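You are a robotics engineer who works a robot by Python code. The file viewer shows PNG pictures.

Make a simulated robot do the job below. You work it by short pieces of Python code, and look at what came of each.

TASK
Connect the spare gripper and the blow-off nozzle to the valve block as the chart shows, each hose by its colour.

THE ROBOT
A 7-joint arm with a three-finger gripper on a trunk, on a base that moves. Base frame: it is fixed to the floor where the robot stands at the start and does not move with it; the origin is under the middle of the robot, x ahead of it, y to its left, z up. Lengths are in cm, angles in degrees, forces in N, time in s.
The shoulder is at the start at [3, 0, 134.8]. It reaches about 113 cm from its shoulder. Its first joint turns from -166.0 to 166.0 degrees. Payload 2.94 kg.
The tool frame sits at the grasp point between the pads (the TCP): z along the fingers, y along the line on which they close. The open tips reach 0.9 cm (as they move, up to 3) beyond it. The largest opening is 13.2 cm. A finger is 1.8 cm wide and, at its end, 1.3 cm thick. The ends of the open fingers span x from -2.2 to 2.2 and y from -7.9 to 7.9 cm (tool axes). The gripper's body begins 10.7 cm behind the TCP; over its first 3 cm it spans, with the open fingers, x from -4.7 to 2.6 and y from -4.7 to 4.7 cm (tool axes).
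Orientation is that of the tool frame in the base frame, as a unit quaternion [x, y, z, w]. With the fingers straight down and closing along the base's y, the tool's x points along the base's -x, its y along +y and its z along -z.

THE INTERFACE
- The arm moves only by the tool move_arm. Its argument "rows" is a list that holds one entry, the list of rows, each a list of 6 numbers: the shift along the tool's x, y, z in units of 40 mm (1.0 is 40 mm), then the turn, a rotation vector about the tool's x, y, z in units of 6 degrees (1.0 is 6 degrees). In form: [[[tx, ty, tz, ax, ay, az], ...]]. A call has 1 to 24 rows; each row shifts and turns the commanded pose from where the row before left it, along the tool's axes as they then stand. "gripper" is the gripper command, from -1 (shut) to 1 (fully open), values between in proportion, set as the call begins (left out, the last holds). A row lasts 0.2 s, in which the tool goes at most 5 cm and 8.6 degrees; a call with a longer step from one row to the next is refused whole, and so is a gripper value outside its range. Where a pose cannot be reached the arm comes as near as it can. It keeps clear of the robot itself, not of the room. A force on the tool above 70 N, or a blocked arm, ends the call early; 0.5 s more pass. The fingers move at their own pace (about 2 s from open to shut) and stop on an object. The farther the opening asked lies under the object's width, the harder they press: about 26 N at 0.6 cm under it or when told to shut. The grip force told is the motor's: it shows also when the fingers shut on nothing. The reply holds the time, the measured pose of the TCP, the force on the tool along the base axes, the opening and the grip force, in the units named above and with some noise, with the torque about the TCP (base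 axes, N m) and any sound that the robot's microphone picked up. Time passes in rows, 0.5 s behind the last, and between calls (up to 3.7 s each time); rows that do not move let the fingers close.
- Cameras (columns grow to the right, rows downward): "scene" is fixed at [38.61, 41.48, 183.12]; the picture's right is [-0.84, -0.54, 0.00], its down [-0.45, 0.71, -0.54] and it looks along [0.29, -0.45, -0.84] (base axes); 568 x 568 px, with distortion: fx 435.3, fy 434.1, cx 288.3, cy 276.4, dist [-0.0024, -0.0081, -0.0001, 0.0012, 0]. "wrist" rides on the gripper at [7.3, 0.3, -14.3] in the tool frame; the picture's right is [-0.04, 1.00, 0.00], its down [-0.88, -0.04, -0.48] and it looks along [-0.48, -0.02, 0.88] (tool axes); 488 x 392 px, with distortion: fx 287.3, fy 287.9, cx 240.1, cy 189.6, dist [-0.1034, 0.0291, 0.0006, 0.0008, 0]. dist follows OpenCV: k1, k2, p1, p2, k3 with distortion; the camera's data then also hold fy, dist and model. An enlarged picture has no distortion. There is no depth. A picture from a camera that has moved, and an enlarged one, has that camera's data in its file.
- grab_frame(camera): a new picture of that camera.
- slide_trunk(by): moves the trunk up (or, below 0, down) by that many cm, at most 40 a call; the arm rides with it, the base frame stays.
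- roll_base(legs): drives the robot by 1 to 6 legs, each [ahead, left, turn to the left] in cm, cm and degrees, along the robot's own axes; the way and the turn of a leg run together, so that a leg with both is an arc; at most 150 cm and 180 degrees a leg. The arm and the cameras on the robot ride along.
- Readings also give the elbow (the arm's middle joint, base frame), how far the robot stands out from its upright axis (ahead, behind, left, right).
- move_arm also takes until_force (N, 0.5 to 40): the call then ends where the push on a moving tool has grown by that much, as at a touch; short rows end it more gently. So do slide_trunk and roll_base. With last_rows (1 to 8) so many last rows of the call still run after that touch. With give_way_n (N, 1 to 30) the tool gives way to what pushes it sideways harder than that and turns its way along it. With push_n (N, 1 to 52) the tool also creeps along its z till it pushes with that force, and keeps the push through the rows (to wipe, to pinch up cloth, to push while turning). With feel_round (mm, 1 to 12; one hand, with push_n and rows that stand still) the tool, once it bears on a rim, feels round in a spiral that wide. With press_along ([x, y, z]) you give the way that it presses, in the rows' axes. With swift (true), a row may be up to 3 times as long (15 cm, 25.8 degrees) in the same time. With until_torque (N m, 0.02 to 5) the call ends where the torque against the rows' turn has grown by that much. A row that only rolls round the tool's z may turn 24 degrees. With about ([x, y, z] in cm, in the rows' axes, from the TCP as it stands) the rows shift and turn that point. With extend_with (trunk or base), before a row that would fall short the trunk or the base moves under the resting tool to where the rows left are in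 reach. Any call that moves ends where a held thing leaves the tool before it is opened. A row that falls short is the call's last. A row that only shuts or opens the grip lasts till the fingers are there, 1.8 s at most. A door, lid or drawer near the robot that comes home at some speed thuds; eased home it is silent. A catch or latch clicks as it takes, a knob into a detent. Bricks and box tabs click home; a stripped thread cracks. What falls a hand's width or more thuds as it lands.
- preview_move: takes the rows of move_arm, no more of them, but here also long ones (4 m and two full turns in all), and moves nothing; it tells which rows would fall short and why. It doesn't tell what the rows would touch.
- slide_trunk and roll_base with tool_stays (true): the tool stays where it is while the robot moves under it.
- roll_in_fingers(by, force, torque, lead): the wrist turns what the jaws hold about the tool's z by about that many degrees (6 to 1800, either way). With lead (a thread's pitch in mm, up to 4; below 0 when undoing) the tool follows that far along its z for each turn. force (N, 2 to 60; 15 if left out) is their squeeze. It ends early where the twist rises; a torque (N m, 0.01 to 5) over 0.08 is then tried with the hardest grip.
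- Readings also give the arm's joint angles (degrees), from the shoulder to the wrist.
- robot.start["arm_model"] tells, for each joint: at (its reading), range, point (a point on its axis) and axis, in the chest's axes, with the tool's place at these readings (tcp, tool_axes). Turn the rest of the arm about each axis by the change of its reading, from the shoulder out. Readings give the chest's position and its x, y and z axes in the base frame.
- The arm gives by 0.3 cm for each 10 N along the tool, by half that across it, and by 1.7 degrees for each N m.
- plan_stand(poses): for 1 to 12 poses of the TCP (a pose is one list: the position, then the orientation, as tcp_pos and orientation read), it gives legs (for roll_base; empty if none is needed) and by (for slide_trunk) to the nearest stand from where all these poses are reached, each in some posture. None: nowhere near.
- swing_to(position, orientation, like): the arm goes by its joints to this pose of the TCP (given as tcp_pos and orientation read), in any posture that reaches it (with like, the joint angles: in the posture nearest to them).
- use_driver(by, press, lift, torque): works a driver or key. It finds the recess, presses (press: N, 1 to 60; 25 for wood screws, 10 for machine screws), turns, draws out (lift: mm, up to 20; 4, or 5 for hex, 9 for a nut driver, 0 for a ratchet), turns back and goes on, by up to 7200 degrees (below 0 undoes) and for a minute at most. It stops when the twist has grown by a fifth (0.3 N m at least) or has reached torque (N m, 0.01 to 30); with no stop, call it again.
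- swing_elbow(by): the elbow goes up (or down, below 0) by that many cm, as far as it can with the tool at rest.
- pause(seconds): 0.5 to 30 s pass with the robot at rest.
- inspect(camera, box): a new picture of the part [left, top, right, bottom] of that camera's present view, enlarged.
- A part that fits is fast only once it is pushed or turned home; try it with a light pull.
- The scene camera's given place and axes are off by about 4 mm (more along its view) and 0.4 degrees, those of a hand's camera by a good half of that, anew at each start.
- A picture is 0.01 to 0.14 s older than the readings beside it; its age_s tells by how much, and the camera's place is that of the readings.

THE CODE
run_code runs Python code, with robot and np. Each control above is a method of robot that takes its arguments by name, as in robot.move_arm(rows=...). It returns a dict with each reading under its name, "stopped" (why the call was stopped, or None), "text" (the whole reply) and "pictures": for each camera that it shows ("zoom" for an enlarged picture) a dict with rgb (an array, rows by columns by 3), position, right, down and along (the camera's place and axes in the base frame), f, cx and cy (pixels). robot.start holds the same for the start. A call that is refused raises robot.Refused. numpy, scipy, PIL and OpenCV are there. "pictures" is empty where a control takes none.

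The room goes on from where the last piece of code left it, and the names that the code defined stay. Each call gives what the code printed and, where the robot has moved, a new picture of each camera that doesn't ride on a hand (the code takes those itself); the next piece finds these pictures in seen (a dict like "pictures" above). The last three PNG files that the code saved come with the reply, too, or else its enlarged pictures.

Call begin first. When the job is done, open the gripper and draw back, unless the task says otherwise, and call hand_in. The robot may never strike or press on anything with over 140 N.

Request:
begin()

```text
The code runs in /workdir/runs/start0.
clock: 0.0
tcp_pos: [36.43, -38.43, 125.47]
orientation: [0.0, 1.0, 0.001, -0.001]
force: [0.4, 0.1, -0.3]
ft_torque: [0.0, -0.03, 0.0]
opening: 13.21
finger_force: 0.0
joint angles: [49.1, 5.4, 21.1, 102.3, 0.1, 51.1, -49.1]
elbow: [13.2, -11.98, 175.21]
trunk travel left (down, up): [-41.2, 12.8]
robot x, y, heading: [-0.27, 0.05, 0.0]
stands out: [43.0, 27.0, 27.0, 47.3]
chest position: [0.47, -0.12, 134.68]
chest axes: [[1.0, 0.0, -0.0028], [0.0, 1.0, 0.0017], [0.0028, -0.0017, 1.0]]
at 0 s; pictures: scene
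```

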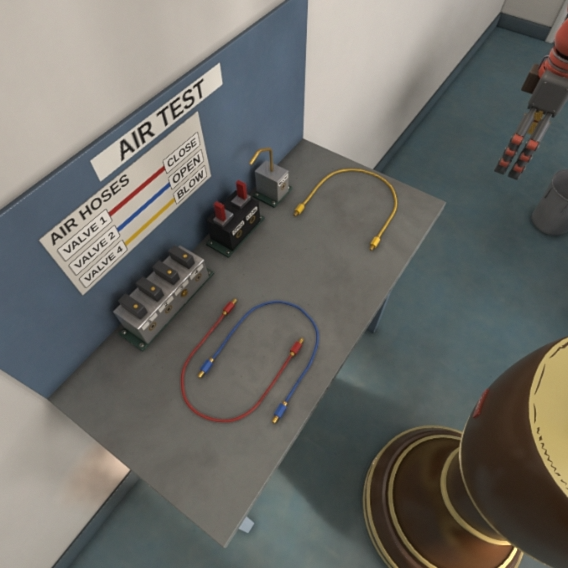

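```python
import numpy as np, cv2
from PIL import Image
print({k:(v if k!='pictures' else list(v)) for k,v in robot.start.items()})
def save(p,name):
    Image.fromarray(np.asarray(p['rgb']).astype(np.uint8)).save(name)
r=robot.inspect(camera='scene',box=[30,90,230,300]); save(r['pictures']['zoom'],'a.png')
r=robot.inspect(camera='scene',box=[105,235,225,355]); save(r['pictures']['zoom'],'b.png')
r=robot.inspect(camera='scene',box=[195,140,315,260]); save(r['pictures']['zoom'],'c.png')
print({k:v for k,v in r['pictures']['zoom'].items() if k!='rgb'})
```

```text
{'stopped': None, 'text': 'clock: 0.0\ntcp_pos: [36.43, -38.43, 125.47]\norientation: [0.0, 1.0, 0.001, -0.001]\nforce: [0.4, 0.1, -0.3]\nft_torque: [0.0, -0.03, 0.0]\nopening: 13.21\nfinger_force: 0.0\njoint angles: [49.1, 5.4, 21.1, 102.3, 0.1, 51.1, -49.1]\nelbow: [13.2, -11.98, 175.21]\ntrunk travel left (down, up): [-41.2, 12.8]\nrobot x, y, heading: [-0.27, 0.05, 0.0]\nstands out: [43.0, 27.0, 27.0, 47.3]\nchest position: [0.47, -0.12, 134.68]\nchest axes: [[1.0, 0.0, -0.0028], [0.0, 1.0, 0.0017], [0.0028, -0.0017, 1.0]]', 'clock': 0.0, 'tcp_pos': [36.43, -38.43, 125.47], 'orientation': [0.0, 1.0, 0.001, -0.001], 'force': [0.4, 0.1, -0.3], 'ft_torque': [0.0, -0.03, 0.0], 'opening': 13.21, 'finger_force': 0.0, 'joint angles': [49.1, 5.4, 21.1, 102.3, 0.1, 51.1, -49.1], 'elbow': [13.2, -11.98, 175.21], 'trunk travel left (down, up)': [-41.2, 12.8], 'robot x, y, heading': [-0.27, 0.05, 0.0], 'stands out': [43.0, 27.0, 27.0, 47.3], 'chest position': [0.47, -0.12, 134.68], 'chest axes': [[1.0, 0.0, -0.0028], [0.0, 1.0, 0.0017], [0.0028, -0.0017, 1.0]], 'pictures': ['scene', 'wrist'], 'arm_model': {'at': [49.06, 5.41, 21.14, 102.29, 0.06, 51.06, -49.1], 'range': [[-164.0, 164.0], [-84.0, 118.0], [-26.0, 95.0], [2.0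, 147.0], [-164.0, 164.0], [-115.0, 115.0], [-172.0, 172.0]], 'point': [[2.67, 0.2, -17.69], [2.62, 0.23, 0.11], [3.94, -1.33, 22.38], [12.88, -11.66, 40.57], [21.34, -21.41, 35.56], [35.72, -37.95, 18.02], [35.75, -37.97, 11.02]], 'axis': [[0.0028, -0.0017, -1.0], [0.7554, 0.6553, 0.001], [0.7554, 0.6553, 0.001], [0.7554, 0.6553, 0.001], [0.5121, -0.5894, -0.6248], [0.7558, 0.6548, 0.0018], [0.0044, -0.0024, -1.0]], 'slides': [False, False, False, False, False, False, False], 'tcp': [35.84, -38.02, -8.78], 'tool_axes': [[-1.0, -0.0001, -0.0044], [-0.0001, 1.0, -0.0024], [0.0044, -0.0024, -1.0]]}}
{'position': array([ 38.61,  41.48, 183.12]), 'right': array([-0.8441, -0.5361,  0.    ]), 'down': array([-0.4521,  0.7119, -0.5374]), 'along': array([ 0.2881, -0.4537, -0.8433]), 'f': 2053.2, 'cx': 441.4, 'cy': 645.5, 'age_s': 0.107}
at 0 s; pictures: a.png, b.png, c.png
```

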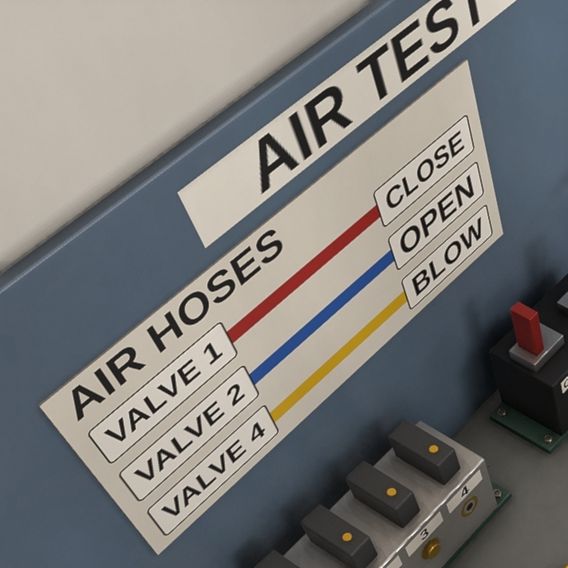

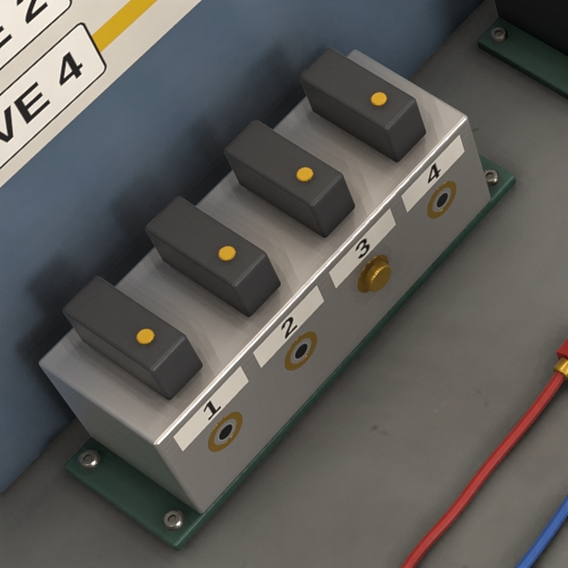

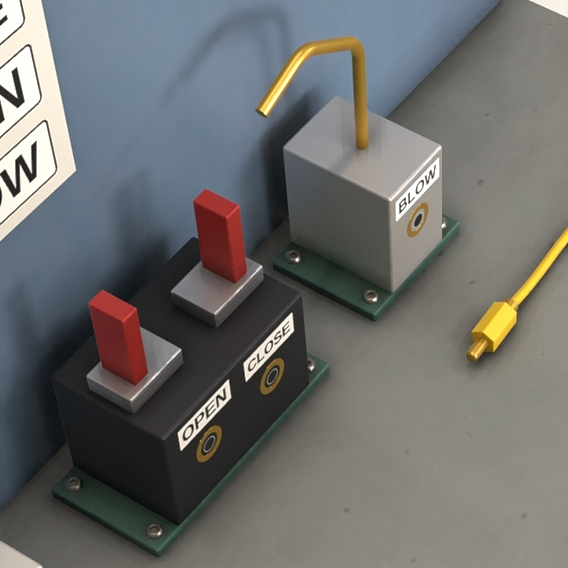

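```python
r=robot.inspect(camera='scene',box=[170,280,330,440]); save(r['pictures']['zoom'],'a.png')
r=robot.inspect(camera='scene',box=[285,150,405,270]); save(r['pictures']['zoom'],'b.png')
r=robot.grab_frame(camera='wrist'); save(r['pictures']['wrist'],'c.png')
print({k:v for k,v in r['pictures']['wrist'].items() if k!='rgb'})
print(r.keys())
print({k:v for k,v in robot.start['pictures']['scene'].items() if k!='rgb'})
```

```text
{'position': array([ 29.29, -38.1 , 139.79]), 'right': array([0.0432, 0.9991, 0.0013]), 'down': array([ 0.8798, -0.0386,  0.4736]), 'along': array([ 0.4732, -0.0193, -0.8807]), 'f': 287.3, 'cx': 240.1, 'cy': 189.6, 'fy': 287.9, 'dist': array([-0.1034,  0.0291,  0.0006,  0.0008,  0.    ]), 'model': 'radial', 'age_s': 0.101}
dict_keys(['stopped', 'text', 'taken', 'pictures'])
{'position': array([ 38.61,  41.48, 183.12]), 'right': array([-0.8441, -0.5361,  0.    ]), 'down': array([-0.4521,  0.7119, -0.5374]), 'along': array([ 0.2881, -0.4537, -0.8433]), 'f': 435.3, 'cx': 288.3, 'cy': 276.4, 'fy': 434.1, 'dist': array([-0.0024, -0.0081, -0.0001,  0.0012,  0.    ]), 'model': 'radial', 'age_s': 0.107}
at 0 s; pictures: a.png, b.png, c.png
```

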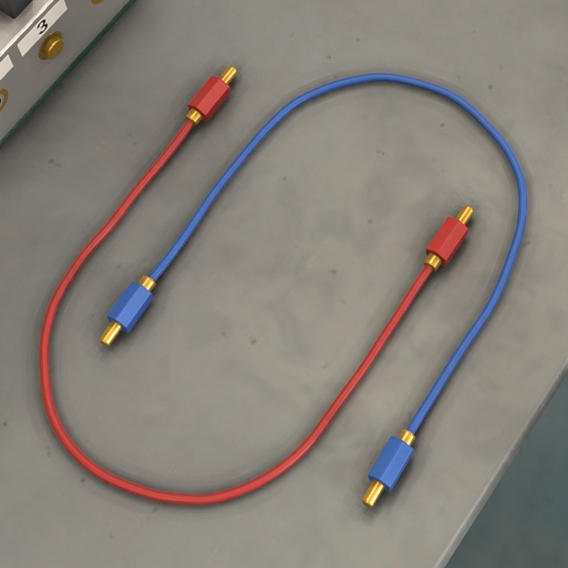

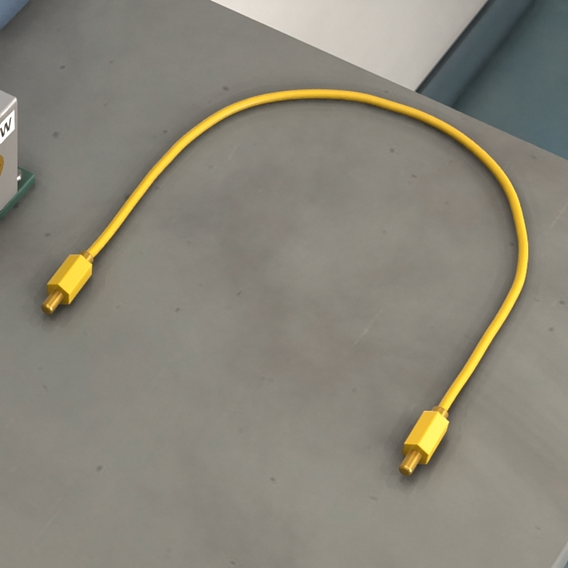

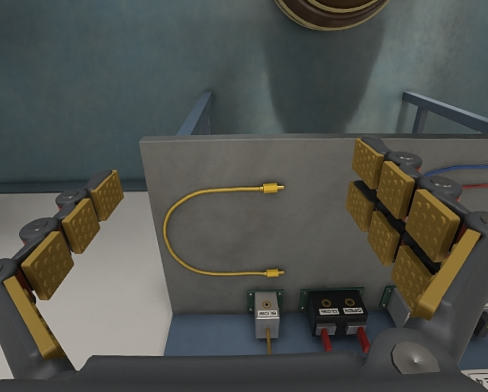

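```python
from scipy.spatial.transform import Rotation as Rot
def ray(p,u,v):
    fx=p['f']; fy=p.get('fy',fx)
    if 'dist' in p and p['dist'] is not None:
        K=np.array([[fx,0,p['cx']],[0,fy,p['cy']],[0,0,1.]])
        x,y=cv2.undistortPoints(np.array([[[u,v]]],float),K,np.array(p['dist'],float))[0,0]
    else:
        x=(u-p['cx'])/fx; y=(v-p['cy'])/fy
    d=np.array(p['right'])*x+np.array(p['down'])*y+np.array(p['along'])
    return np.array(p['position'],float), d/np.linalg.norm(d)
def tri(obs):
    A=np.zeros((3,3));b=np.zeros(3);rs=[]
    for p,u,v in obs:
        o,d=ray(p,u,v);M=np.eye(3)-np.outer(d,d);A+=M;b+=M@o;rs.append((o,M))
    X=np.linalg.solve(A,b)
    return X,[round(float(np.linalg.norm(M@(X-o))),3) for o,M in rs]
def onplane(p,u,v,val,ax=2):
    o,d=ray(p,u,v);return o+d*(val-o[ax])/d[ax]
def proj(p,X):
    X=np.array(X,float)-np.array(p['position'])
    c=np.array([X@p['right'],X@p['down'],X@p['along']])
    fx=p['f']; fy=p.get('fy',fx)
    K=np.array([[fx,0,p['cx']],[0,fy,p['cy']],[0,0,1.]])
    d=np.array(p['dist'],float) if p.get('dist') is not None else np.zeros(5)
    return cv2.projectPoints(c.reshape(1,3),np.zeros(3),np.zeros(3),K,d)[0].ravel()
np.set_printoptions(precision=2,suppress=True)
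S0=robot.start['pictures']['scene']; W0=r['pictures']['wrist']
print(tri([(S0,300,209),(W0,271.5,272)]))
print(tri([(S0,375,242),(W0,270,187)]))
print(tri([(S0,445,203),(W0,139.5,140)]))
print(tri([(S0,283.3,186.3),(W0,266.5,304)]))
print(tri([(S0,252.6,219.2),(W0,327,303)]))
print(tri([(S0,239.2,233.6),(W0,350,303)]))
```

```text
(array([ 81.5 , -32.31,  86.46]), [0.213, 0.213])
(array([ 57.48, -32.96,  86.55]), [0.072, 0.072])
(array([ 46.68, -59.25,  84.34]), [0.079, 0.079])
(array([ 88.25, -33.87,  90.74]), [0.201, 0.201])
(array([ 88.48, -18.67,  91.08]), [0.19, 0.19])
(array([ 88.75, -12.72,  91.11]), [0.315, 0.315])
at 0 s; pictures: none, as the robot has not moved
```

```python
for n,(u,v) in dict(redA=(229.5,307.3),redAtip=(236,299.7),redB=(296.3,348),redBtip=(302,338.8),blueA=(206.8,366.5),blueAtip=(199.6,376.7),blueB=(280.5,410.8),blueBtip=(274,422),redloop=(200,412),blueloop=(300,307)).items():
    print(n,onplane(S0,u,v,86.4))
for n,(u,v) in dict(c1=(445,203),c2=(226,547),c3=(49,399),c4=(304,139)).items():
    print(n,onplane(S0,u,v,85.5))
for n,(u,v) in dict(v1=(152.6,326),v2=(168.4,309),v3=(184.3,293),v4=(198.4,277.2)).items():
    print(n,onplane(S0,u,v,91))
print(robot.start['arm_model']['range'])
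```

```text
redA [79.2   5.21 86.4 ]
redAtip [79.12  2.55 86.4 ]
redB [59.16  5.56 86.4 ]
redBtip [59.26  2.79 86.4 ]
blueA [74.31 20.68 86.4 ]
blueAtip [74.18 23.52 86.4 ]
blueB [54.25 20.07 86.4 ]
blueBtip [54.13 22.86 86.4 ]
redloop [69.05 29.8  86.4 ]
blueloop [64.24 -4.39 86.4 ]
c1 [ 46.51 -58.    85.5 ]
c2 [49.13 47.16 85.5 ]
c3 [99.99 45.8  85.5 ]
c4 [ 96.74 -59.79  85.5 ]
v1 [89.51 20.62 91.  ]
v2 [89.37 15.18 91.  ]
v3 [89.01  9.68 91.  ]
v4 [88.99  4.21 91.  ]
[[-164.0, 164.0], [-84.0, 118.0], [-26.0, 95.0], [2.0, 147.0], [-164.0, 164.0], [-115.0, 115.0], [-172.0, 172.0]]
at 0 s; pictures: none, as the robot has not moved
```

```python
ST={}
def upd(r):
    for k in r:
        if k not in('pictures','text'): ST[k]=r[k]
    return r
upd(robot.start)
def brief(r):
    print('t',r.get('clock'),'pos',r.get('tcp_pos'),'q',r.get('orientation'),'F',r.get('force'),'T',r.get('ft_torque'),'open',r.get('opening'),'ff',r.get('finger_force'),'stop',r.get('stopped'))
    extra=[l for l in r['text'].split('\n') if not any(l.startswith(k) for k in('clock','tcp_pos','orientation','force:','ft_torque','opening','finger_force','joint angles','elbow','trunk travel','robot x','stands out','chest'))]
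    if extra: print('   ',extra)
def gcmd(w): return float(np.clip(w/13.2*2-1,-1,1))
def grip(w,n=1):
    r=upd(robot.move_arm(rows=[[[0]*6]*n],gripper=gcmd(w)));brief(r);return r
def wr(name=None):
    p=robot.grab_frame(camera='wrist')['pictures']['wrist']
    if name: save(p,name)
    return p
def zoom(cam,box,name=None):
    p=robot.inspect(camera=cam,box=[int(b) for b in box])['pictures']['zoom']
    if name: save(p,name)
    return p
r=grip(1.7)
print(r['text'])
W1=wr('a.png'); Z1=zoom('scene',[470,80,568,200],'b.png')
Z2=zoom('wrist',[160,100,320,260],'c.png')
```

```text
t 2.5 pos [36.33, -38.32, 125.57] q [0.0, 1.0, 0.001, -0.002] F [0.1, -0.4, -0.1] T [0.0, 0.03, -0.03] open 1.64 ff 0.1 stop None
    ['mean force: [0.01, 0.02, -0.09]', "joints allow a turn about the tool's z of: [220.0, -120.0]"]
clock: 2.5
tcp_pos: [36.33, -38.32, 125.57]
orientation: [0.0, 1.0, 0.001, -0.002]
force: [0.1, -0.4, -0.1]
mean force: [0.01, 0.02, -0.09]
ft_torque: [0.0, 0.03, -0.03]
opening: 1.64
finger_force: 0.1
joint angles: [49.0, 5.2, 21.1, 102.4, -0.1, 51.4, -49.0]
elbow: [13.46, -11.88, 175.62]
joints allow a turn about the tool's z of: [220.0, -120.0]
trunk travel left (down, up): [-41.2, 12.8]
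robot x, y, heading: [-0.27, 0.05, 0.0]
stands out: [43.0, 27.0, 27.0, 44.9]
chest position: [0.45, -0.11, 134.68]
chest axes: [[1.0, 0.0, -0.0027], [0.0, 1.0, 0.0016], [0.0027, -0.0016, 1.0]]
at 3 s; pictures: scene, a.png, b.png, c.png
```

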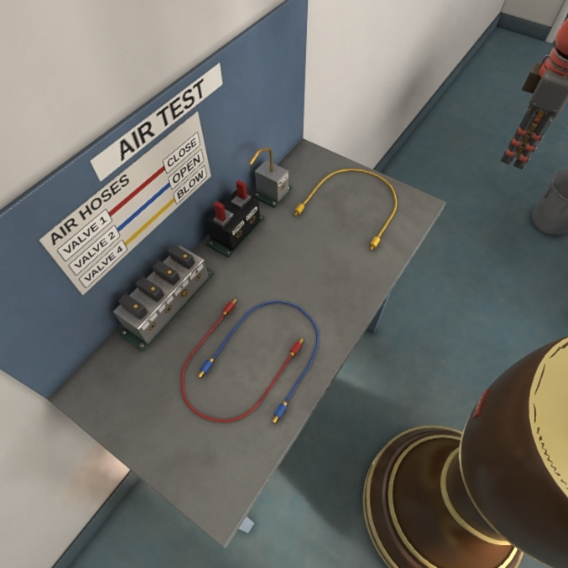

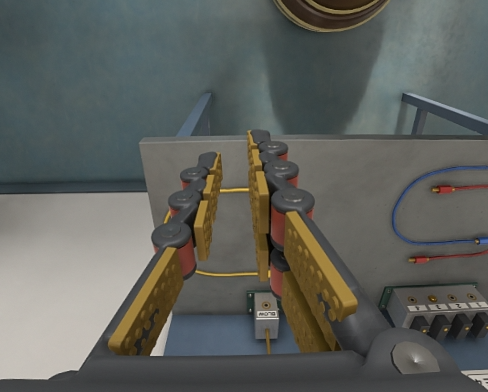

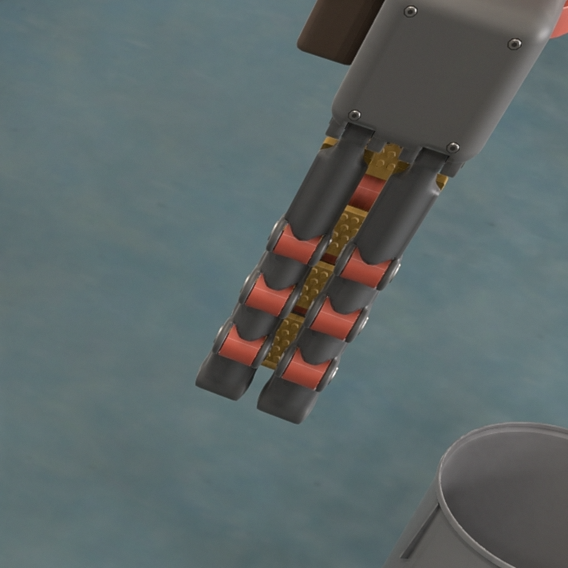

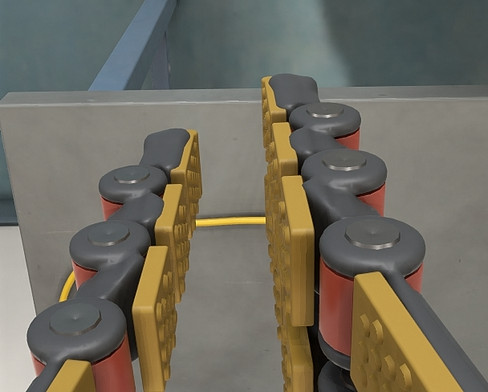

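```python
def Rt(q=None): return Rot.from_quat(ST['orientation'] if q is None else q)
def totool(p,pos=None,q=None):
    R=Rt(q).as_matrix(); t=np.array(ST['tcp_pos'] if pos is None else pos)
    o=dict(p); o['position']=R.T@(np.array(p['position'])-t)
    for k in('right','down','along'): o[k]=R.T@np.array(p[k])
    return o
Zt=totool(Z2); print({k:v for k,v in Zt.items() if k!='rgb'})
print('single tip corner',onplane(Zt,197,130,0.9,0))
print('single tip far corner',onplane(Zt,200,195,-0.9,0))
print('pair tip corner',onplane(Zt,263,78,2.2,0))
print('pad1 rear',onplane(Zt,265,125,2.2,0), onplane(Zt,190,168,.9,0))
R0=Rot.from_quat([0,1,0,0])
def ori(yaw,tilt=0,roll=0):
    # yaw: heading of -tool x ; tilt>0: fingers point forward
    return Rot.from_euler('z',yaw,degrees=True)*Rot.from_euler('x',roll,degrees=True)*Rot.from_euler('y',-tilt,degrees=True)*R0
def pose(p,R): return [float(x) for x in p]+[float(x) for x in R.as_quat()]
P=[pose([86,20.6,91],ori(0)),pose([86,-34,91],ori(0)),pose([86,-34,110],ori(0)),pose([54,20,87],ori(90)),pose([57,-33,87],ori(90)),pose([59,5,87],ori(-90)),pose([79,5,87],ori(-90)),pose([81,-33,87],ori(90)),pose([54,20,110],ori(90))]
print(robot.plan_stand(poses=P))
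```

```text
{'position': array([  7.18,   0.17, -14.39]), 'right': array([-0.04,  1.  ,  0.  ]), 'down': array([-0.88, -0.04, -0.47]), 'along': array([-0.47, -0.02,  0.88]), 'f': 693.0, 'cx': 244.5, 'cy': 219.7, 'age_s': 0.101}
single tip corner [ 0.9  -1.32  2.13]
single tip far corner [-0.9  -1.37  2.06]
pair tip corner [2.2  0.39 2.06]
pad1 rear [ 2.2   0.36 -1.16] [ 0.9  -1.33 -0.22]
{'stopped': None, 'text': 'legs: [[22.5, -7.5, 0.0]]\nby: 0.0', 'legs': [[22.5, -7.5, 0.0]], 'by': 0.0, 'pictures': {}}
at 3 s; pictures: scene
```

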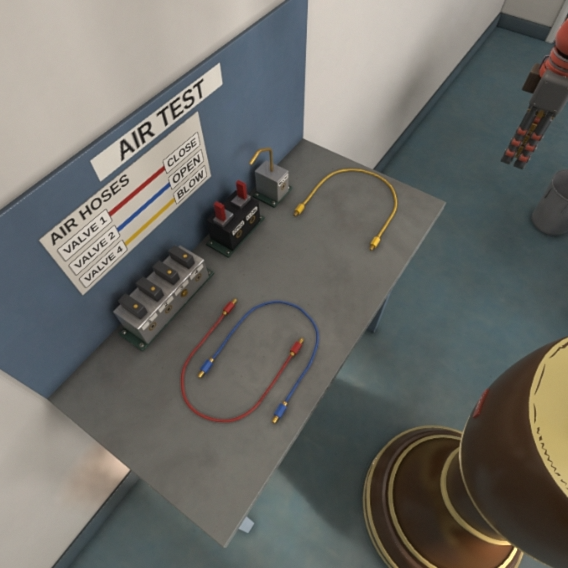

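```python
r=upd(robot.roll_base(legs=[[18,-6,0]])); print(r['text'])
def plan_rows(p1,R1,p0=None,Ra=None,step=3.0,rstep=7.0,n=None):
    p0=np.array(ST['tcp_pos'] if p0 is None else p0,float); Ra=Rt() if Ra is None else Ra
    p1=np.array(p1,float)
    rv=(Ra.inv()*R1).as_rotvec(); ang=np.degrees(np.linalg.norm(rv))
    if n is None: n=int(max(1,np.ceil(np.linalg.norm(p1-p0)/step),np.ceil(ang/rstep)))
    rows=[];Rc=Ra;dR=Rot.from_rotvec(rv/n)
    for i in range(n):
        d=Rc.inv().apply((p1-p0)/n)
        rows.append([float(x) for x in list(d/4.0)+list(np.degrees(rv/n)/6)])
        Rc=Rc*dR
    return rows
pv=robot.preview_move(rows=[plan_rows([86,20.6,91],ori(0),n=10)]);print(pv['text'])
pv=robot.preview_move(rows=[plan_rows([86,-34,91],ori(0),n=10)]);print(pv['text'])
pv=robot.preview_move(rows=[plan_rows([54,20,88],ori(90),n=10)]);print(pv['text'])
pv=robot.preview_move(rows=[plan_rows([59,5,88],ori(-90),n=10)]);print(pv['text'])
```

```text
clock: 4.4
tcp_pos: [54.3, -44.18, 125.57]
orientation: [-0.001, 1.0, 0.001, -0.002]
force: [-0.3, -0.5, 0.6]
ft_torque: [0.03, 0.06, 0.01]
opening: 1.64
finger_force: 0.1
joint angles: [49.2, 4.7, 21.1, 102.8, -0.1, 51.3, -49.2]
elbow: [30.58, -17.26, 175.27]
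trunk travel left (down, up): [-41.2, 12.8]
robot x, y, heading: [17.86, -5.7, 0.1]
stands out: [43.1, 30.2, 27.0, 44.9]
chest position: [18.69, -6.27, 134.68]
chest axes: [[1.0, 0.0015, -0.0056], [-0.0015, 1.0, 0.0024], [0.0056, -0.0024, 1.0]]
every row is in reach
every row is in reach
every row is in reach
every row is in reach
at 4 s; pictures: scene
```

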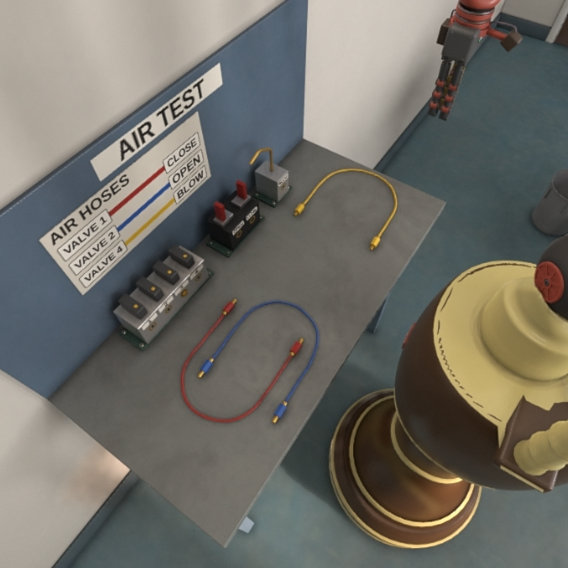

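```python
def go(p,R,g=None,step=3.0,rstep=7.0,quiet=False,**kw):
    rows=plan_rows(p,R,step=step,rstep=rstep)
    while rows:
        ch,rows=rows[:24],rows[24:]
        a=dict(rows=[ch],**kw)
        if g is not None: a['gripper']=gcmd(g)
        r=upd(robot.move_arm(**a))
        if r['stopped']: break
    if not quiet or r['stopped']: brief(r)
    return r
def rest(s=0.6):
    r=upd(robot.pause(seconds=s)); return r
V={}
def view(name,file=None):
    r=rest(0.5); p=wr(file); p['tcp']=np.array(r['tcp_pos']); p['q']=np.array(r['orientation']); V[name]=p; return p
go([72,-30,108],ori(0,10),g=9)
go([80,-33,97],ori(0,20))
view('blow1','a.png')
go([80,-15.5,97],ori(0,20))
view('grip1','b.png')
go([80,12.5,99],ori(0,20))
view('valve1','c.png')
```

```text
t 6.9 pos [72.06, -30.03, 108.09] q [0.001, 0.996, -0.002, 0.087] F [0.5, -0.4, 0.3] T [0.02, 0.01, 0.0] open 9.03 ff 0.0 stop None
    ["joints allow a turn about the tool's z of: [210.0, -130.0]"]
t 8.4 pos [80.04, -32.75, 96.96] q [-0.001, 0.985, 0.001, 0.171] F [0.8, 0.3, 0.2] T [0.0, 0.05, -0.03] open 9.03 ff 0.0 stop None
    ["joints allow a turn about the tool's z of: [270.0, -120.0]"]
t 11.1 pos [80.12, -15.69, 97.18] q [0.0, 0.985, 0.0, 0.172] F [-0.1, -0.2, 0.4] T [-0.02, -0.01, -0.02] open 9.03 ff 0.0 stop None
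    ["joints allow a turn about the tool's z of: [320.0, -150.0]"]
t 14.1 pos [79.92, 12.74, 98.92] q [0.0, 0.985, -0.001, 0.172] F [0.5, -0.1, -0.1] T [0.0, 0.0, 0.01] open 9.03 ff 0.1 stop None
    ["joints allow a turn about the tool's z of: [310.0, -110.0]"]
at 15 s; pictures: scene, a.png, b.png, c.png
```

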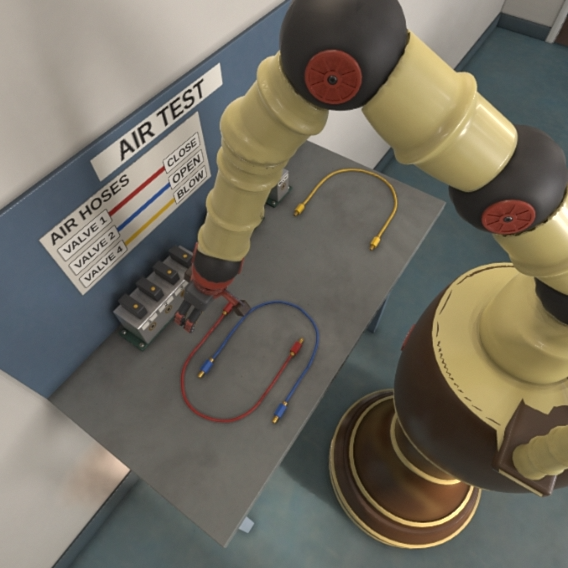

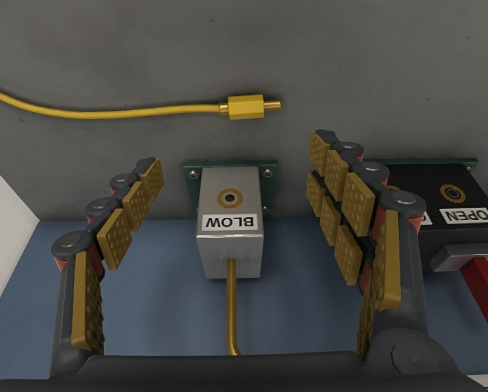

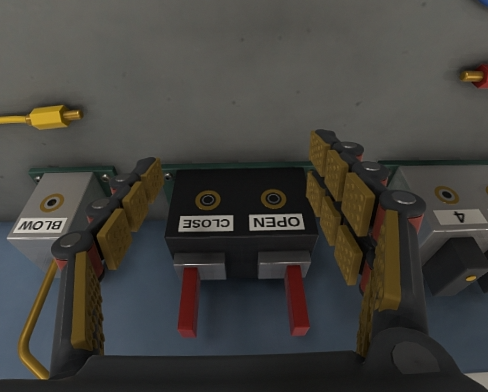

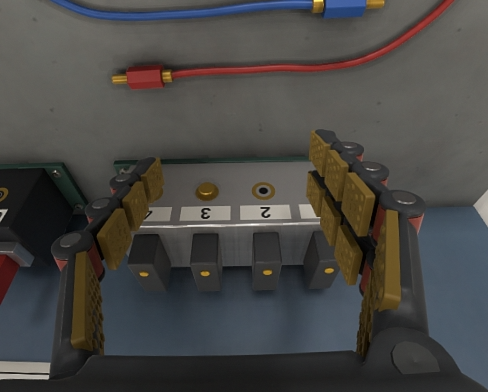

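```python
go([80,15.2,97],ori(0,20),g=13.2)
p=view('valve2','a.png')
u,v=proj(p,[89.37,15.18,91]); Zp=zoom('wrist',[u-40,v-32,u+40,v+32],'b.png')
u,v=proj(p,[79.2,5.2,86.4]); Zc=zoom('wrist',[u-50,v-40,u+50,v+40],'c.png')
print({k:v for k,v in Zp.items() if k!='rgb'},Zp['rgb'].shape)
```

```text
t 16.6 pos [79.92, 14.97, 96.98] q [0.001, 0.985, 0.001, 0.175] F [-0.2, 0.6, 0.6] T [0.0, 0.0, 0.0] open 13.19 ff 0.1 stop None
    ["joints allow a turn about the tool's z of: [310.0, -110.0]"]
{'position': array([ 68.01,  15.36, 107.93]), 'right': array([0.04, 1.  , 0.02]), 'down': array([ 0.66, -0.04,  0.75]), 'along': array([ 0.75, -0.02, -0.66]), 'f': 1745.4, 'cx': 220.0, 'cy': 108.2, 'age_s': 0.095} (392, 488, 3)
at 17 s; pictures: scene, a.png, b.png, c.png
```

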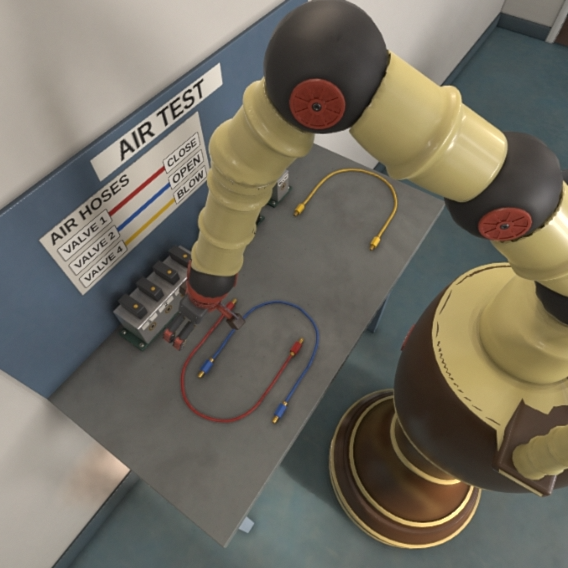

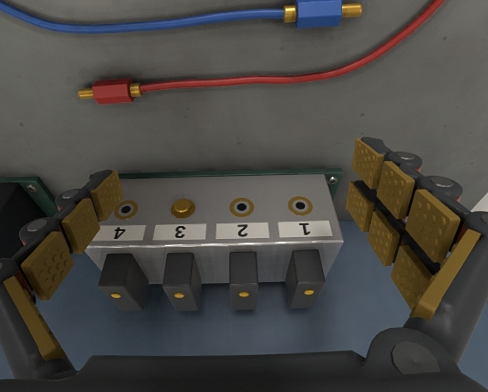

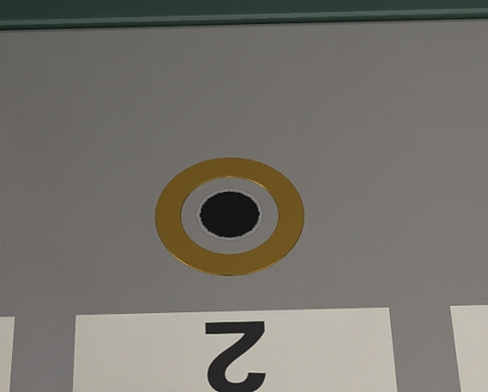

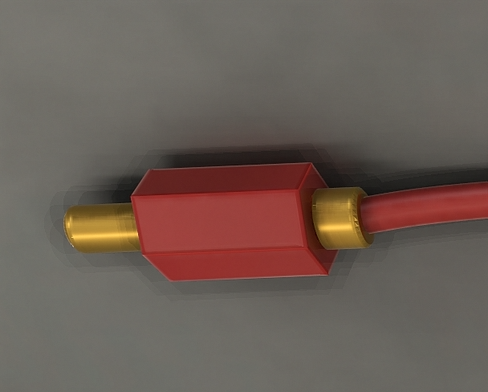

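```python
PORT=dict(v1=[89.5,20.62,91],v2=[89.37,15.18,91],v4=[89,4.21,91],OPEN=[88.7,-12.72,91],CLOSE=[88.5,-18.67,91],BLOW=[88.25,-33.87,91])
PORT={k:np.array(v,float) for k,v in PORT.items()}
def rays(p,uv):
    uv=np.asarray(uv,float); fx=p['f'];fy=p.get('fy',fx)
    x=(uv[:,0]-p['cx'])/fx;y=(uv[:,1]-p['cy'])/fy
    d=np.outer(x,p['right'])+np.outer(y,p['down'])+np.array(p['along'])
    return d
def ring(z,X):
    im=np.asarray(z['rgb']).astype(np.uint8); hsv=cv2.cvtColor(cv2.GaussianBlur(im,(3,3),0),cv2.COLOR_RGB2HSV)
    m=((hsv[...,0]>12)&(hsv[...,0]<32)&(hsv[...,1]>110)&(hsv[...,2]>40)).astype(np.uint8)
    cs,_=cv2.findContours(m,cv2.RETR_EXTERNAL,cv2.CHAIN_APPROX_NONE)
    best=None
    for c in cs:
        if len(c)<100: continue
        d=rays(z,c[:,0,:]); o=np.array(z['position']); P=o+d*((X[0]-o[0])/d[:,0])[:,None]
        A=np.c_[2*P[:,1],2*P[:,2],np.ones(len(P))]; s=np.linalg.lstsq(A,P[:,1]**2+P[:,2]**2,rcond=None)[0]
        rad=np.sqrt(s[2]+s[0]**2+s[1]**2); e=np.std(np.hypot(P[:,1]-s[0],P[:,2]-s[1]))
        if 0.95<rad<1.4 and e<0.04 and (best is None or e<best[2]): best=(np.array([X[0],s[0],s[1]]),rad,e)
    return best
OBS=[]
def survey(names,cam='wrist'):
    r=rest(0.5); p=wr() if cam=='wrist' else S0
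    for n in names:
        u,v=proj(p,PORT[n])
        if not(42<u<446 and 34<v<340): continue
        z=zoom(cam,[u-40,v-32,u+40,v+32]); b=ring(z,PORT[n])
        if b is None: print(n,'none'); continue
        uv=proj(z,b[0]); o,d=ray(z,*uv)
        OBS.append(dict(n=n,o=o,d=d,pic={k:z[k] for k in z if k!='rgb'},uv=uv,rad=b[1],X=b[0],tcp=np.array(r['tcp_pos']),q=np.array(r['orientation'])))
        print(n,b[0],round(b[1],3),round(b[2],3),z['position'])
survey(['v1','v2','v4'])
go([80,10,96],ori(0,45),quiet=True); survey(['v1','v2','v4'])
go([80,10,100],ori(35,25),quiet=True); survey(['v1','v2','v4'])
go([80,15,100],ori(-35,25),quiet=True); survey(['v1','v2','v4'])
go([83,17.5,97],ori(0,0),quiet=True); survey(['v1','v2','v4'])
go([83,4,97],ori(0,0),quiet=True); survey(['v1','v2','v4'])
wr('a.png');
```

```text
v1 [89.5  20.38 91.31] 1.138 0.011 [ 68.01  15.36 107.93]
v2 [89.37 14.86 91.3 ] 1.144 0.01 [ 68.01  15.36 107.93]
v4 none
v1 none
v2 [89.37 14.91 91.31] 1.141 0.007 [ 64.65  10.25 101.15]
v4 [89.    3.85 91.33] 1.148 0.007 [ 64.65  10.25 101.15]
v1 [89.5  20.3  91.35] 1.117 0.015 [ 69.26   2.85 109.94]
v2 [89.37 14.82 91.35] 1.125 0.014 [ 69.26   2.85 109.94]
v4 [89.    3.81 91.43] 1.135 0.011 [ 69.26   2.85 109.94]
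v1 none
v2 [89.37 14.85 91.05] 1.161 0.014 [ 69.6   22.73 109.76]
v4 [89.    3.72 91.1 ] 1.169 0.017 [ 69.6   22.73 109.76]
v1 [89.5  20.54 91.53] 1.135 0.014 [ 73.11  19.72 111.17]
v2 [89.37 15.03 91.53] 1.141 0.014 [ 73.11  19.72 111.17]
v4 [89.    4.11 91.64] 1.148 0.019 [ 73.11  19.72 111.17]
v1 [89.5  20.41 91.06] 1.147 0.014 [ 73.    19.11 110.83]
v2 [89.37 14.85 91.05] 1.153 0.015 [ 73.    19.11 110.83]
v4 [89.    3.82 91.17] 1.16 0.019 [ 73.    19.11 110.83]
at 29 s; pictures: scene, a.png
```

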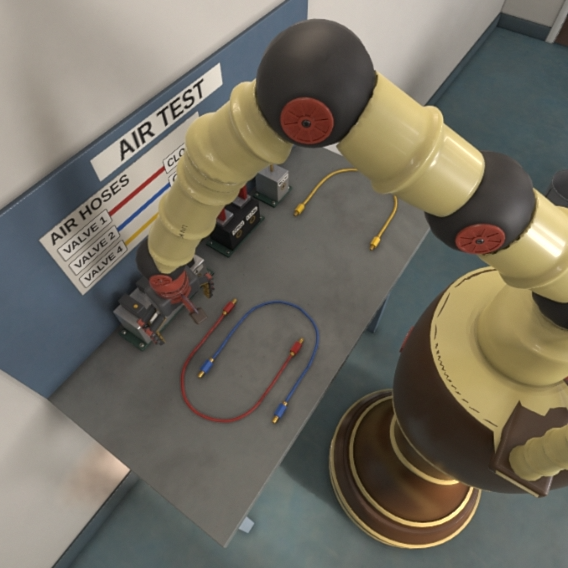

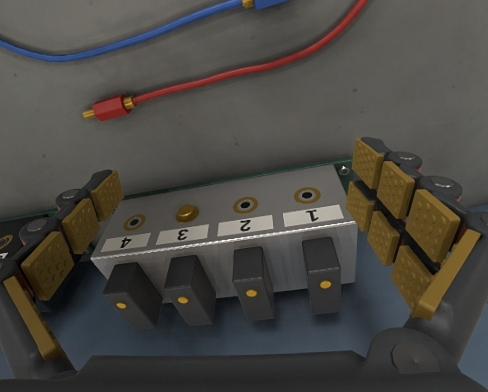

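```python
r=rest(0.5); print(r['text'])
print(Rt().as_matrix())
pv=robot.preview_move(rows=[plan_rows([83,4,97],ori(0,0))]);print(pv['text'])
for o in OBS: print(o['n'],o['tcp'],o['q'])
```

```text
clock: 29.6
tcp_pos: [82.22, 16.45, 98.12]
orientation: [0.103, 0.991, -0.024, 0.077]
force: [-0.5, -0.4, 0.1]
mean force: [-0.11, 0.04, -0.15]
ft_torque: [-0.01, -0.01, 0.02]
opening: 13.19
finger_force: 0.0
joint angles: [-22.5, 55.6, -9.4, 104.2, 163.4, -23.6, -130.6]
elbow: [55.27, 8.58, 158.73]
trunk travel left (down, up): [-40.0, 14.0]
robot x, y, heading: [17.89, -5.94, 0.2]
stands out: [68.3, 30.2, 31.7, 27.0]
chest position: [18.59, -5.43, 133.7]
chest axes: [[1.0, 0.0014, -0.0057], [-0.0014, 1.0, -0.0031], [0.0057, 0.0031, 1.0]]
[[-0.97  0.21  0.15]
 [ 0.2   0.98 -0.06]
 [-0.16 -0.03 -0.99]]
would fall short: row 1, 2, 3, 4, 5 (row 1: joint 5 at its end (1 is at the shoulder); short by 2.1 cm and 3.0 degrees; another posture of the arm reaches the last pose; with extend_with the robot looks for a place from which the rows are in reach)
v1 [79.92 14.97 96.96] [0.   0.98 0.   0.17]
v2 [79.92 14.97 96.96] [0.   0.98 0.   0.17]
v2 [79.9   9.99 95.97] [0.   0.93 0.   0.38]
v4 [79.9   9.99 95.97] [0.   0.93 0.   0.38]
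v1 [ 79.96   9.73 100.04] [-0.29  0.93  0.06  0.21]
v2 [ 79.96   9.73 100.04] [-0.29  0.93  0.06  0.21]
v4 [ 79.96   9.73 100.04] [-0.29  0.93  0.06  0.21]
v2 [79.76 15.24 99.93] [ 0.29  0.93 -0.06  0.21]
v4 [79.76 15.24 99.93] [ 0.29  0.93 -0.06  0.21]
v1 [82.2  16.88 98.03] [ 0.11  0.99 -0.02  0.08]
v2 [82.2  16.88 98.03] [ 0.11  0.99 -0.02  0.08]
v4 [82.2  16.88 98.03] [ 0.11  0.99 -0.02  0.08]
v1 [82.22 16.46 98.12] [ 0.1   0.99 -0.02  0.08]
v2 [82.22 16.46 98.12] [ 0.1   0.99 -0.02  0.08]
v4 [82.22 16.46 98.12] [ 0.1   0.99 -0.02  0.08]
at 30 s; pictures: scene
```

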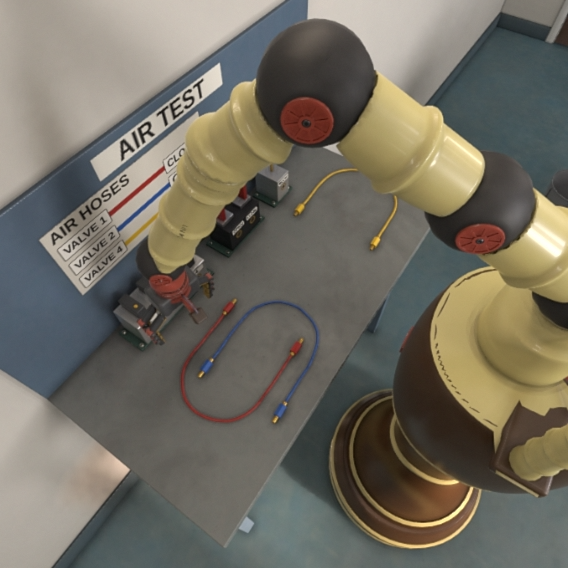

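```python
for p,R in [([72,14,112],ori(-20,30)),([72,14,112],ori(-35,25)),([72,14,112],Rt()),([70,14,112],ori(-20,40,10)),([70,14,112],ori(-20,40,-10))]:
    print(robot.preview_move(rows=[plan_rows(p,R)])['text'])
```

```text
every row is in reach
every row is in reach
would fall short: row 6 (row 6: joint 5 at its end (1 is at the shoulder); short by 2.2 cm and 0.0 degrees; another posture of the arm reaches the last pose; with extend_with the robot looks for a place from which the rows are in reach)
every row is in reach
every row is in reach
at 30 s; pictures: scene
```

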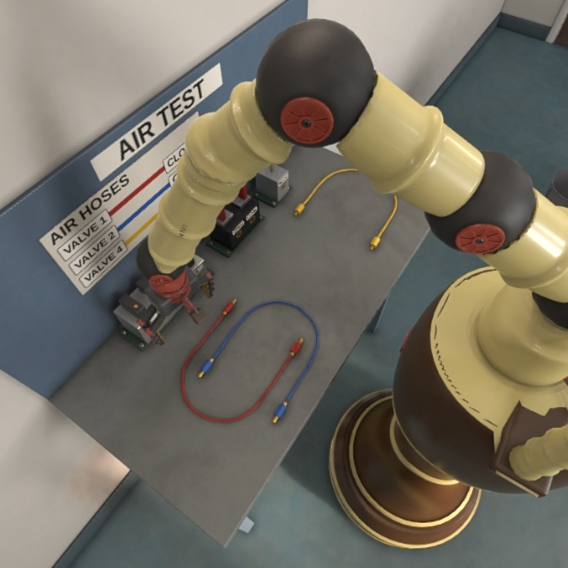

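```python
go([68,12,116],ori(-25,28))
print(ST['joint angles'])
r=upd(robot.swing_to(position=[68,8,116],orientation=[float(x) for x in ori(0,0).as_quat()],like=[-15,30,5,105,0,40,15])); print(r['text'])
```

```text
t 32.3 pos [67.73, 11.68, 115.94] q [0.209, 0.948, -0.052, 0.236] F [-0.5, 0.7, 0.3] T [0.0, 0.0, -0.01] open 13.19 ff 0.0 stop None
    ["joints allow a turn about the tool's z of: [240.0, -110.0]"]
[-32.6, 22.2, -3.2, 134.9, 111.8, -25.1, -59.8]
clock: 36.2
tcp_pos: [67.98, 8.04, 116.01]
orientation: [0.001, 1.0, 0.0, -0.001]
force: [0.7, 0.3, -0.4]
ft_torque: [-0.01, 0.0, 0.01]
opening: 13.19
finger_force: 0.1
joint angles: [-16.2, 26.6, -8.3, 125.8, 0.1, 35.7, 16.3]
elbow: [41.07, -0.09, 174.21]
trunk travel left (down, up): [-41.0, 13.0]
robot x, y, heading: [17.89, -5.94, 0.2]
stands out: [56.4, 30.2, 27.7, 27.0]
chest position: [18.41, -5.55, 134.04]
chest axes: [[1.0, 0.0014, -0.0044], [-0.0014, 1.0, -0.0021], [0.0044, 0.0021, 1.0]]
at 36 s; pictures: scene
```

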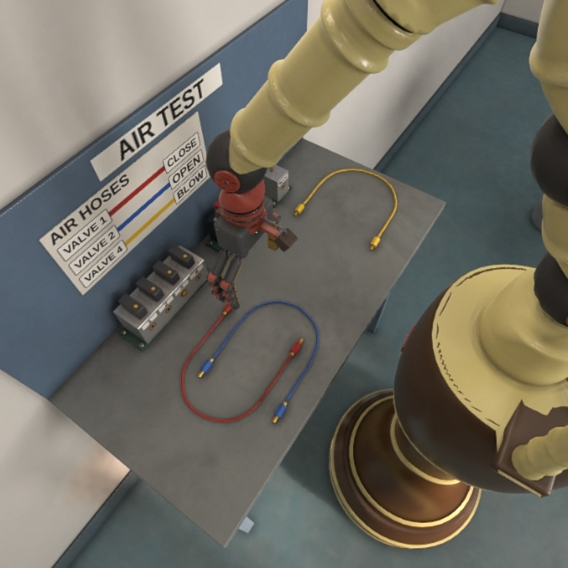

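```python
def go(p,R,g=None,step=3.0,rstep=7.0,quiet=False,check=True,**kw):
    rows=plan_rows(p,R,step=step,rstep=rstep)
    if check:
        n=min(len(rows),24)
        t=robot.preview_move(rows=[plan_rows(p,R,n=n)])['text']
        if 'every row is in reach' not in t: raise RuntimeError(t)
    while rows:
        ch,rows=rows[:24],rows[24:]
        a=dict(rows=[ch],**kw)
        if g is not None: a['gripper']=gcmd(g)
        r=upd(robot.move_arm(**a))
        if r['stopped']: break
    e=np.linalg.norm(np.array(r['tcp_pos'])-p)
    if not quiet or r['stopped'] or e>0.7: brief(r); print('    joints',r['joint angles'])
    return r
def brief(r):
    print('t',r.get('clock'),'pos',r.get('tcp_pos'),'q',r.get('orientation'),'F',r.get('force'),'T',r.get('ft_torque'),'open',r.get('opening'),'ff',r.get('finger_force'),'stop',r.get('stopped'))
    extra=[l for l in r['text'].split('\n') if not any(l.startswith(k) for k in('clock','tcp_pos','orientation','force:','ft_torque','opening','finger_force','joint angles','elbow','trunk travel','robot x','stands out','chest','joints allow'))]
    if extra: print('   ',extra)
go([82,12,97],ori(0,0))
for i in range(7):
    survey(['v2']); print('     ',ST['tcp_pos'],ST['orientation'],OBS[-1]['uv']-[OBS[-1]['pic']['cx'],OBS[-1]['pic']['cy']])
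```

```text
t 39.0 pos [82.18, 12.13, 97.17] q [0.001, 1.0, 0.0, 0.0] F [-0.7, -0.5, 0.4] T [0.0, 0.01, 0.03] open 13.19 ff 0.0 stop None
    joints [-16.2, 55.9, -4.3, 98.1, 0.1, 30.0, 16.3]
v2 [89.37 14.75 91.44] 1.137 0.017 [ 74.82  12.38 111.43]
      [82.19, 12.14, 97.16] [0.001, 1.0, 0.0, 0.0] [214.08 225.43]
v2 [89.37 14.75 91.44] 1.136 0.017 [ 74.8   12.37 111.44]
      [82.18, 12.13, 97.17] [0.001, 1.0, 0.0, 0.0] [214.4 225.7]
v2 [89.37 14.75 91.44] 1.136 0.017 [ 74.8   12.37 111.44]
      [82.18, 12.13, 97.17] [0.001, 1.0, 0.0, 0.0] [214.44 225.77]
v2 [89.37 14.75 91.44] 1.136 0.017 [ 74.8   12.37 111.44]
      [82.18, 12.14, 97.17] [0.001, 1.0, 0.0, 0.0] [214.35 226.05]
v2 [89.37 14.75 91.44] 1.137 0.017 [ 74.8   12.37 111.44]
      [82.18, 12.13, 97.17] [0.001, 1.0, 0.0, 0.0] [214.48 225.73]
v2 [89.37 14.75 91.44] 1.136 0.017 [ 74.8   12.37 111.44]
      [82.18, 12.13, 97.17] [0.001, 1.0, 0.0, 0.0] [214.45 225.67]
v2 [89.37 14.75 91.44] 1.136 0.017 [ 74.8   12.37 111.44]
      [82.18, 12.13, 97.17] [0.001, 1.0, 0.0, 0.0] [214.41 225.6 ]
at 43 s; pictures: scene, 103_zoom.png, 106_zoom.png, 109_zoom.png
```

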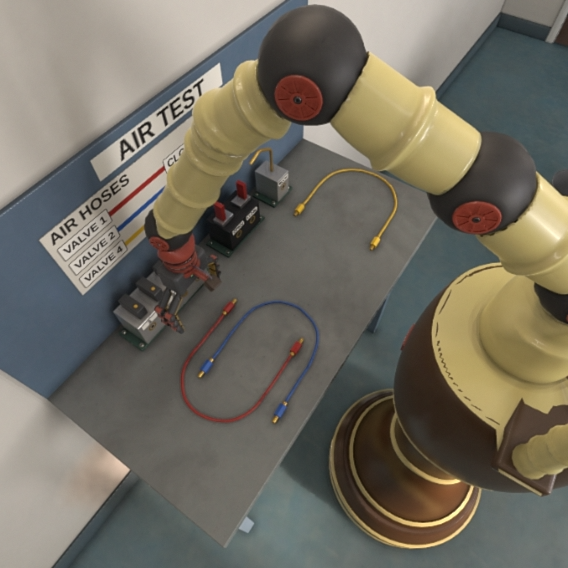

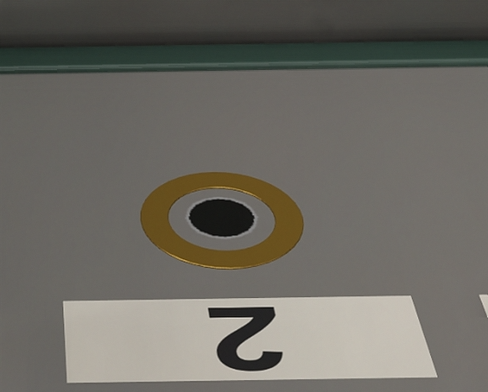

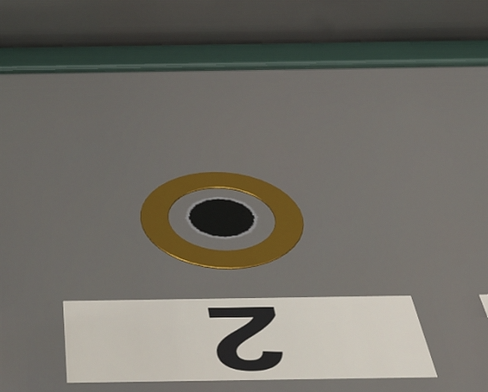

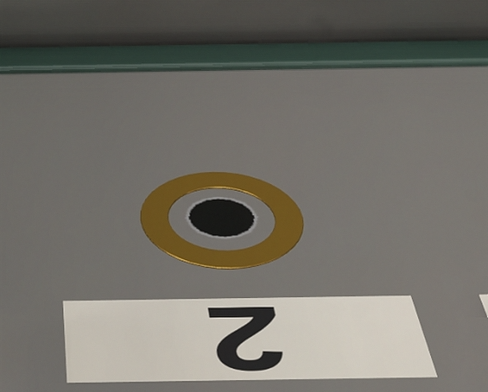

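```python
del OBS[-6:]
import io,contextlib
def qs(names):
    with contextlib.redirect_stdout(io.StringIO()) as f: survey(names)
    print(' | '.join(' '.join(l.split(']')[0].split()) for l in f.getvalue().strip().split('\n')))
for p,y in [([82,18,93],0),([80,18,95],40),([80,16,95],-40),([76,10,93],0),([83,4,93],0),([80,3,96],40),([80,0,96],-40),([82,-12.7,93],0),([82,-18.7,93],0),([74,-16,93],0),([80,-16,96],40),([80,-16,96],-40),([80,-30,96],-40),([80,-34,96],40),([82,-34,94],0),([74,-32,93],0),([78,-26,104],0)]:
    go(p,ori(y,0),quiet=True); qs(list(PORT))
wr('a.png');
```

```text
v1 [89.5 20.36 91.39 | v2 [89.37 14.86 91.39 | v4 none
v1 [89.5 20.29 91.76 | v2 [89.37 14.92 91.76
v1 none | v2 [89.37 14.87 91.41 | v4 [89. 3.86 91.5
v1 [89.5 20.28 91.51 | v2 [89.37 14.83 91.51 | v4 [89. 3.92 91.58
v2 none | v4 [89. 3.85 91.82
v1 [89.5 19.86 91.93 | v2 [89.37 14.5 91.92 | v4 [89. 3.72 92.04
v4 none | OPEN [ 88.7 -13.13 91.16 | CLOSE [ 88.5 -19.16 91.22
OPEN [ 88.7 -12.92 91.51 | CLOSE [ 88.5 -18.88 91.56
OPEN [ 88.7 -12.84 91.46 | CLOSE [ 88.5 -18.82 91.5 | BLOW none
OPEN [ 88.7 -12.93 91.38 | CLOSE [ 88.5 -18.94 91.42 | BLOW none
v4 [89. 3.08 92.11 | OPEN [ 88.7 -13.08 91.96 | CLOSE [ 88.5 -18.96 92.02
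OPEN none | CLOSE [ 88.5 -18.8 91.24 | BLOW [ 88.25 -34.32 91.03
CLOSE [ 88.5 -18.76 91.37 | BLOW [ 88.25 -33.95 91.1
OPEN [ 88.7 -13.41 91.74 | CLOSE [ 88.5 -19.34 91.82 | BLOW [ 88.25 -33.93 91.68
CLOSE none | BLOW [ 88.25 -33.84 91.4
CLOSE none | BLOW [ 88.25 -33.89 91.36
OPEN none | CLOSE [ 88.5 -18.98 91.62 | BLOW [ 88.25 -33.94 91.39
at 83 s; pictures: scene, a.png
```

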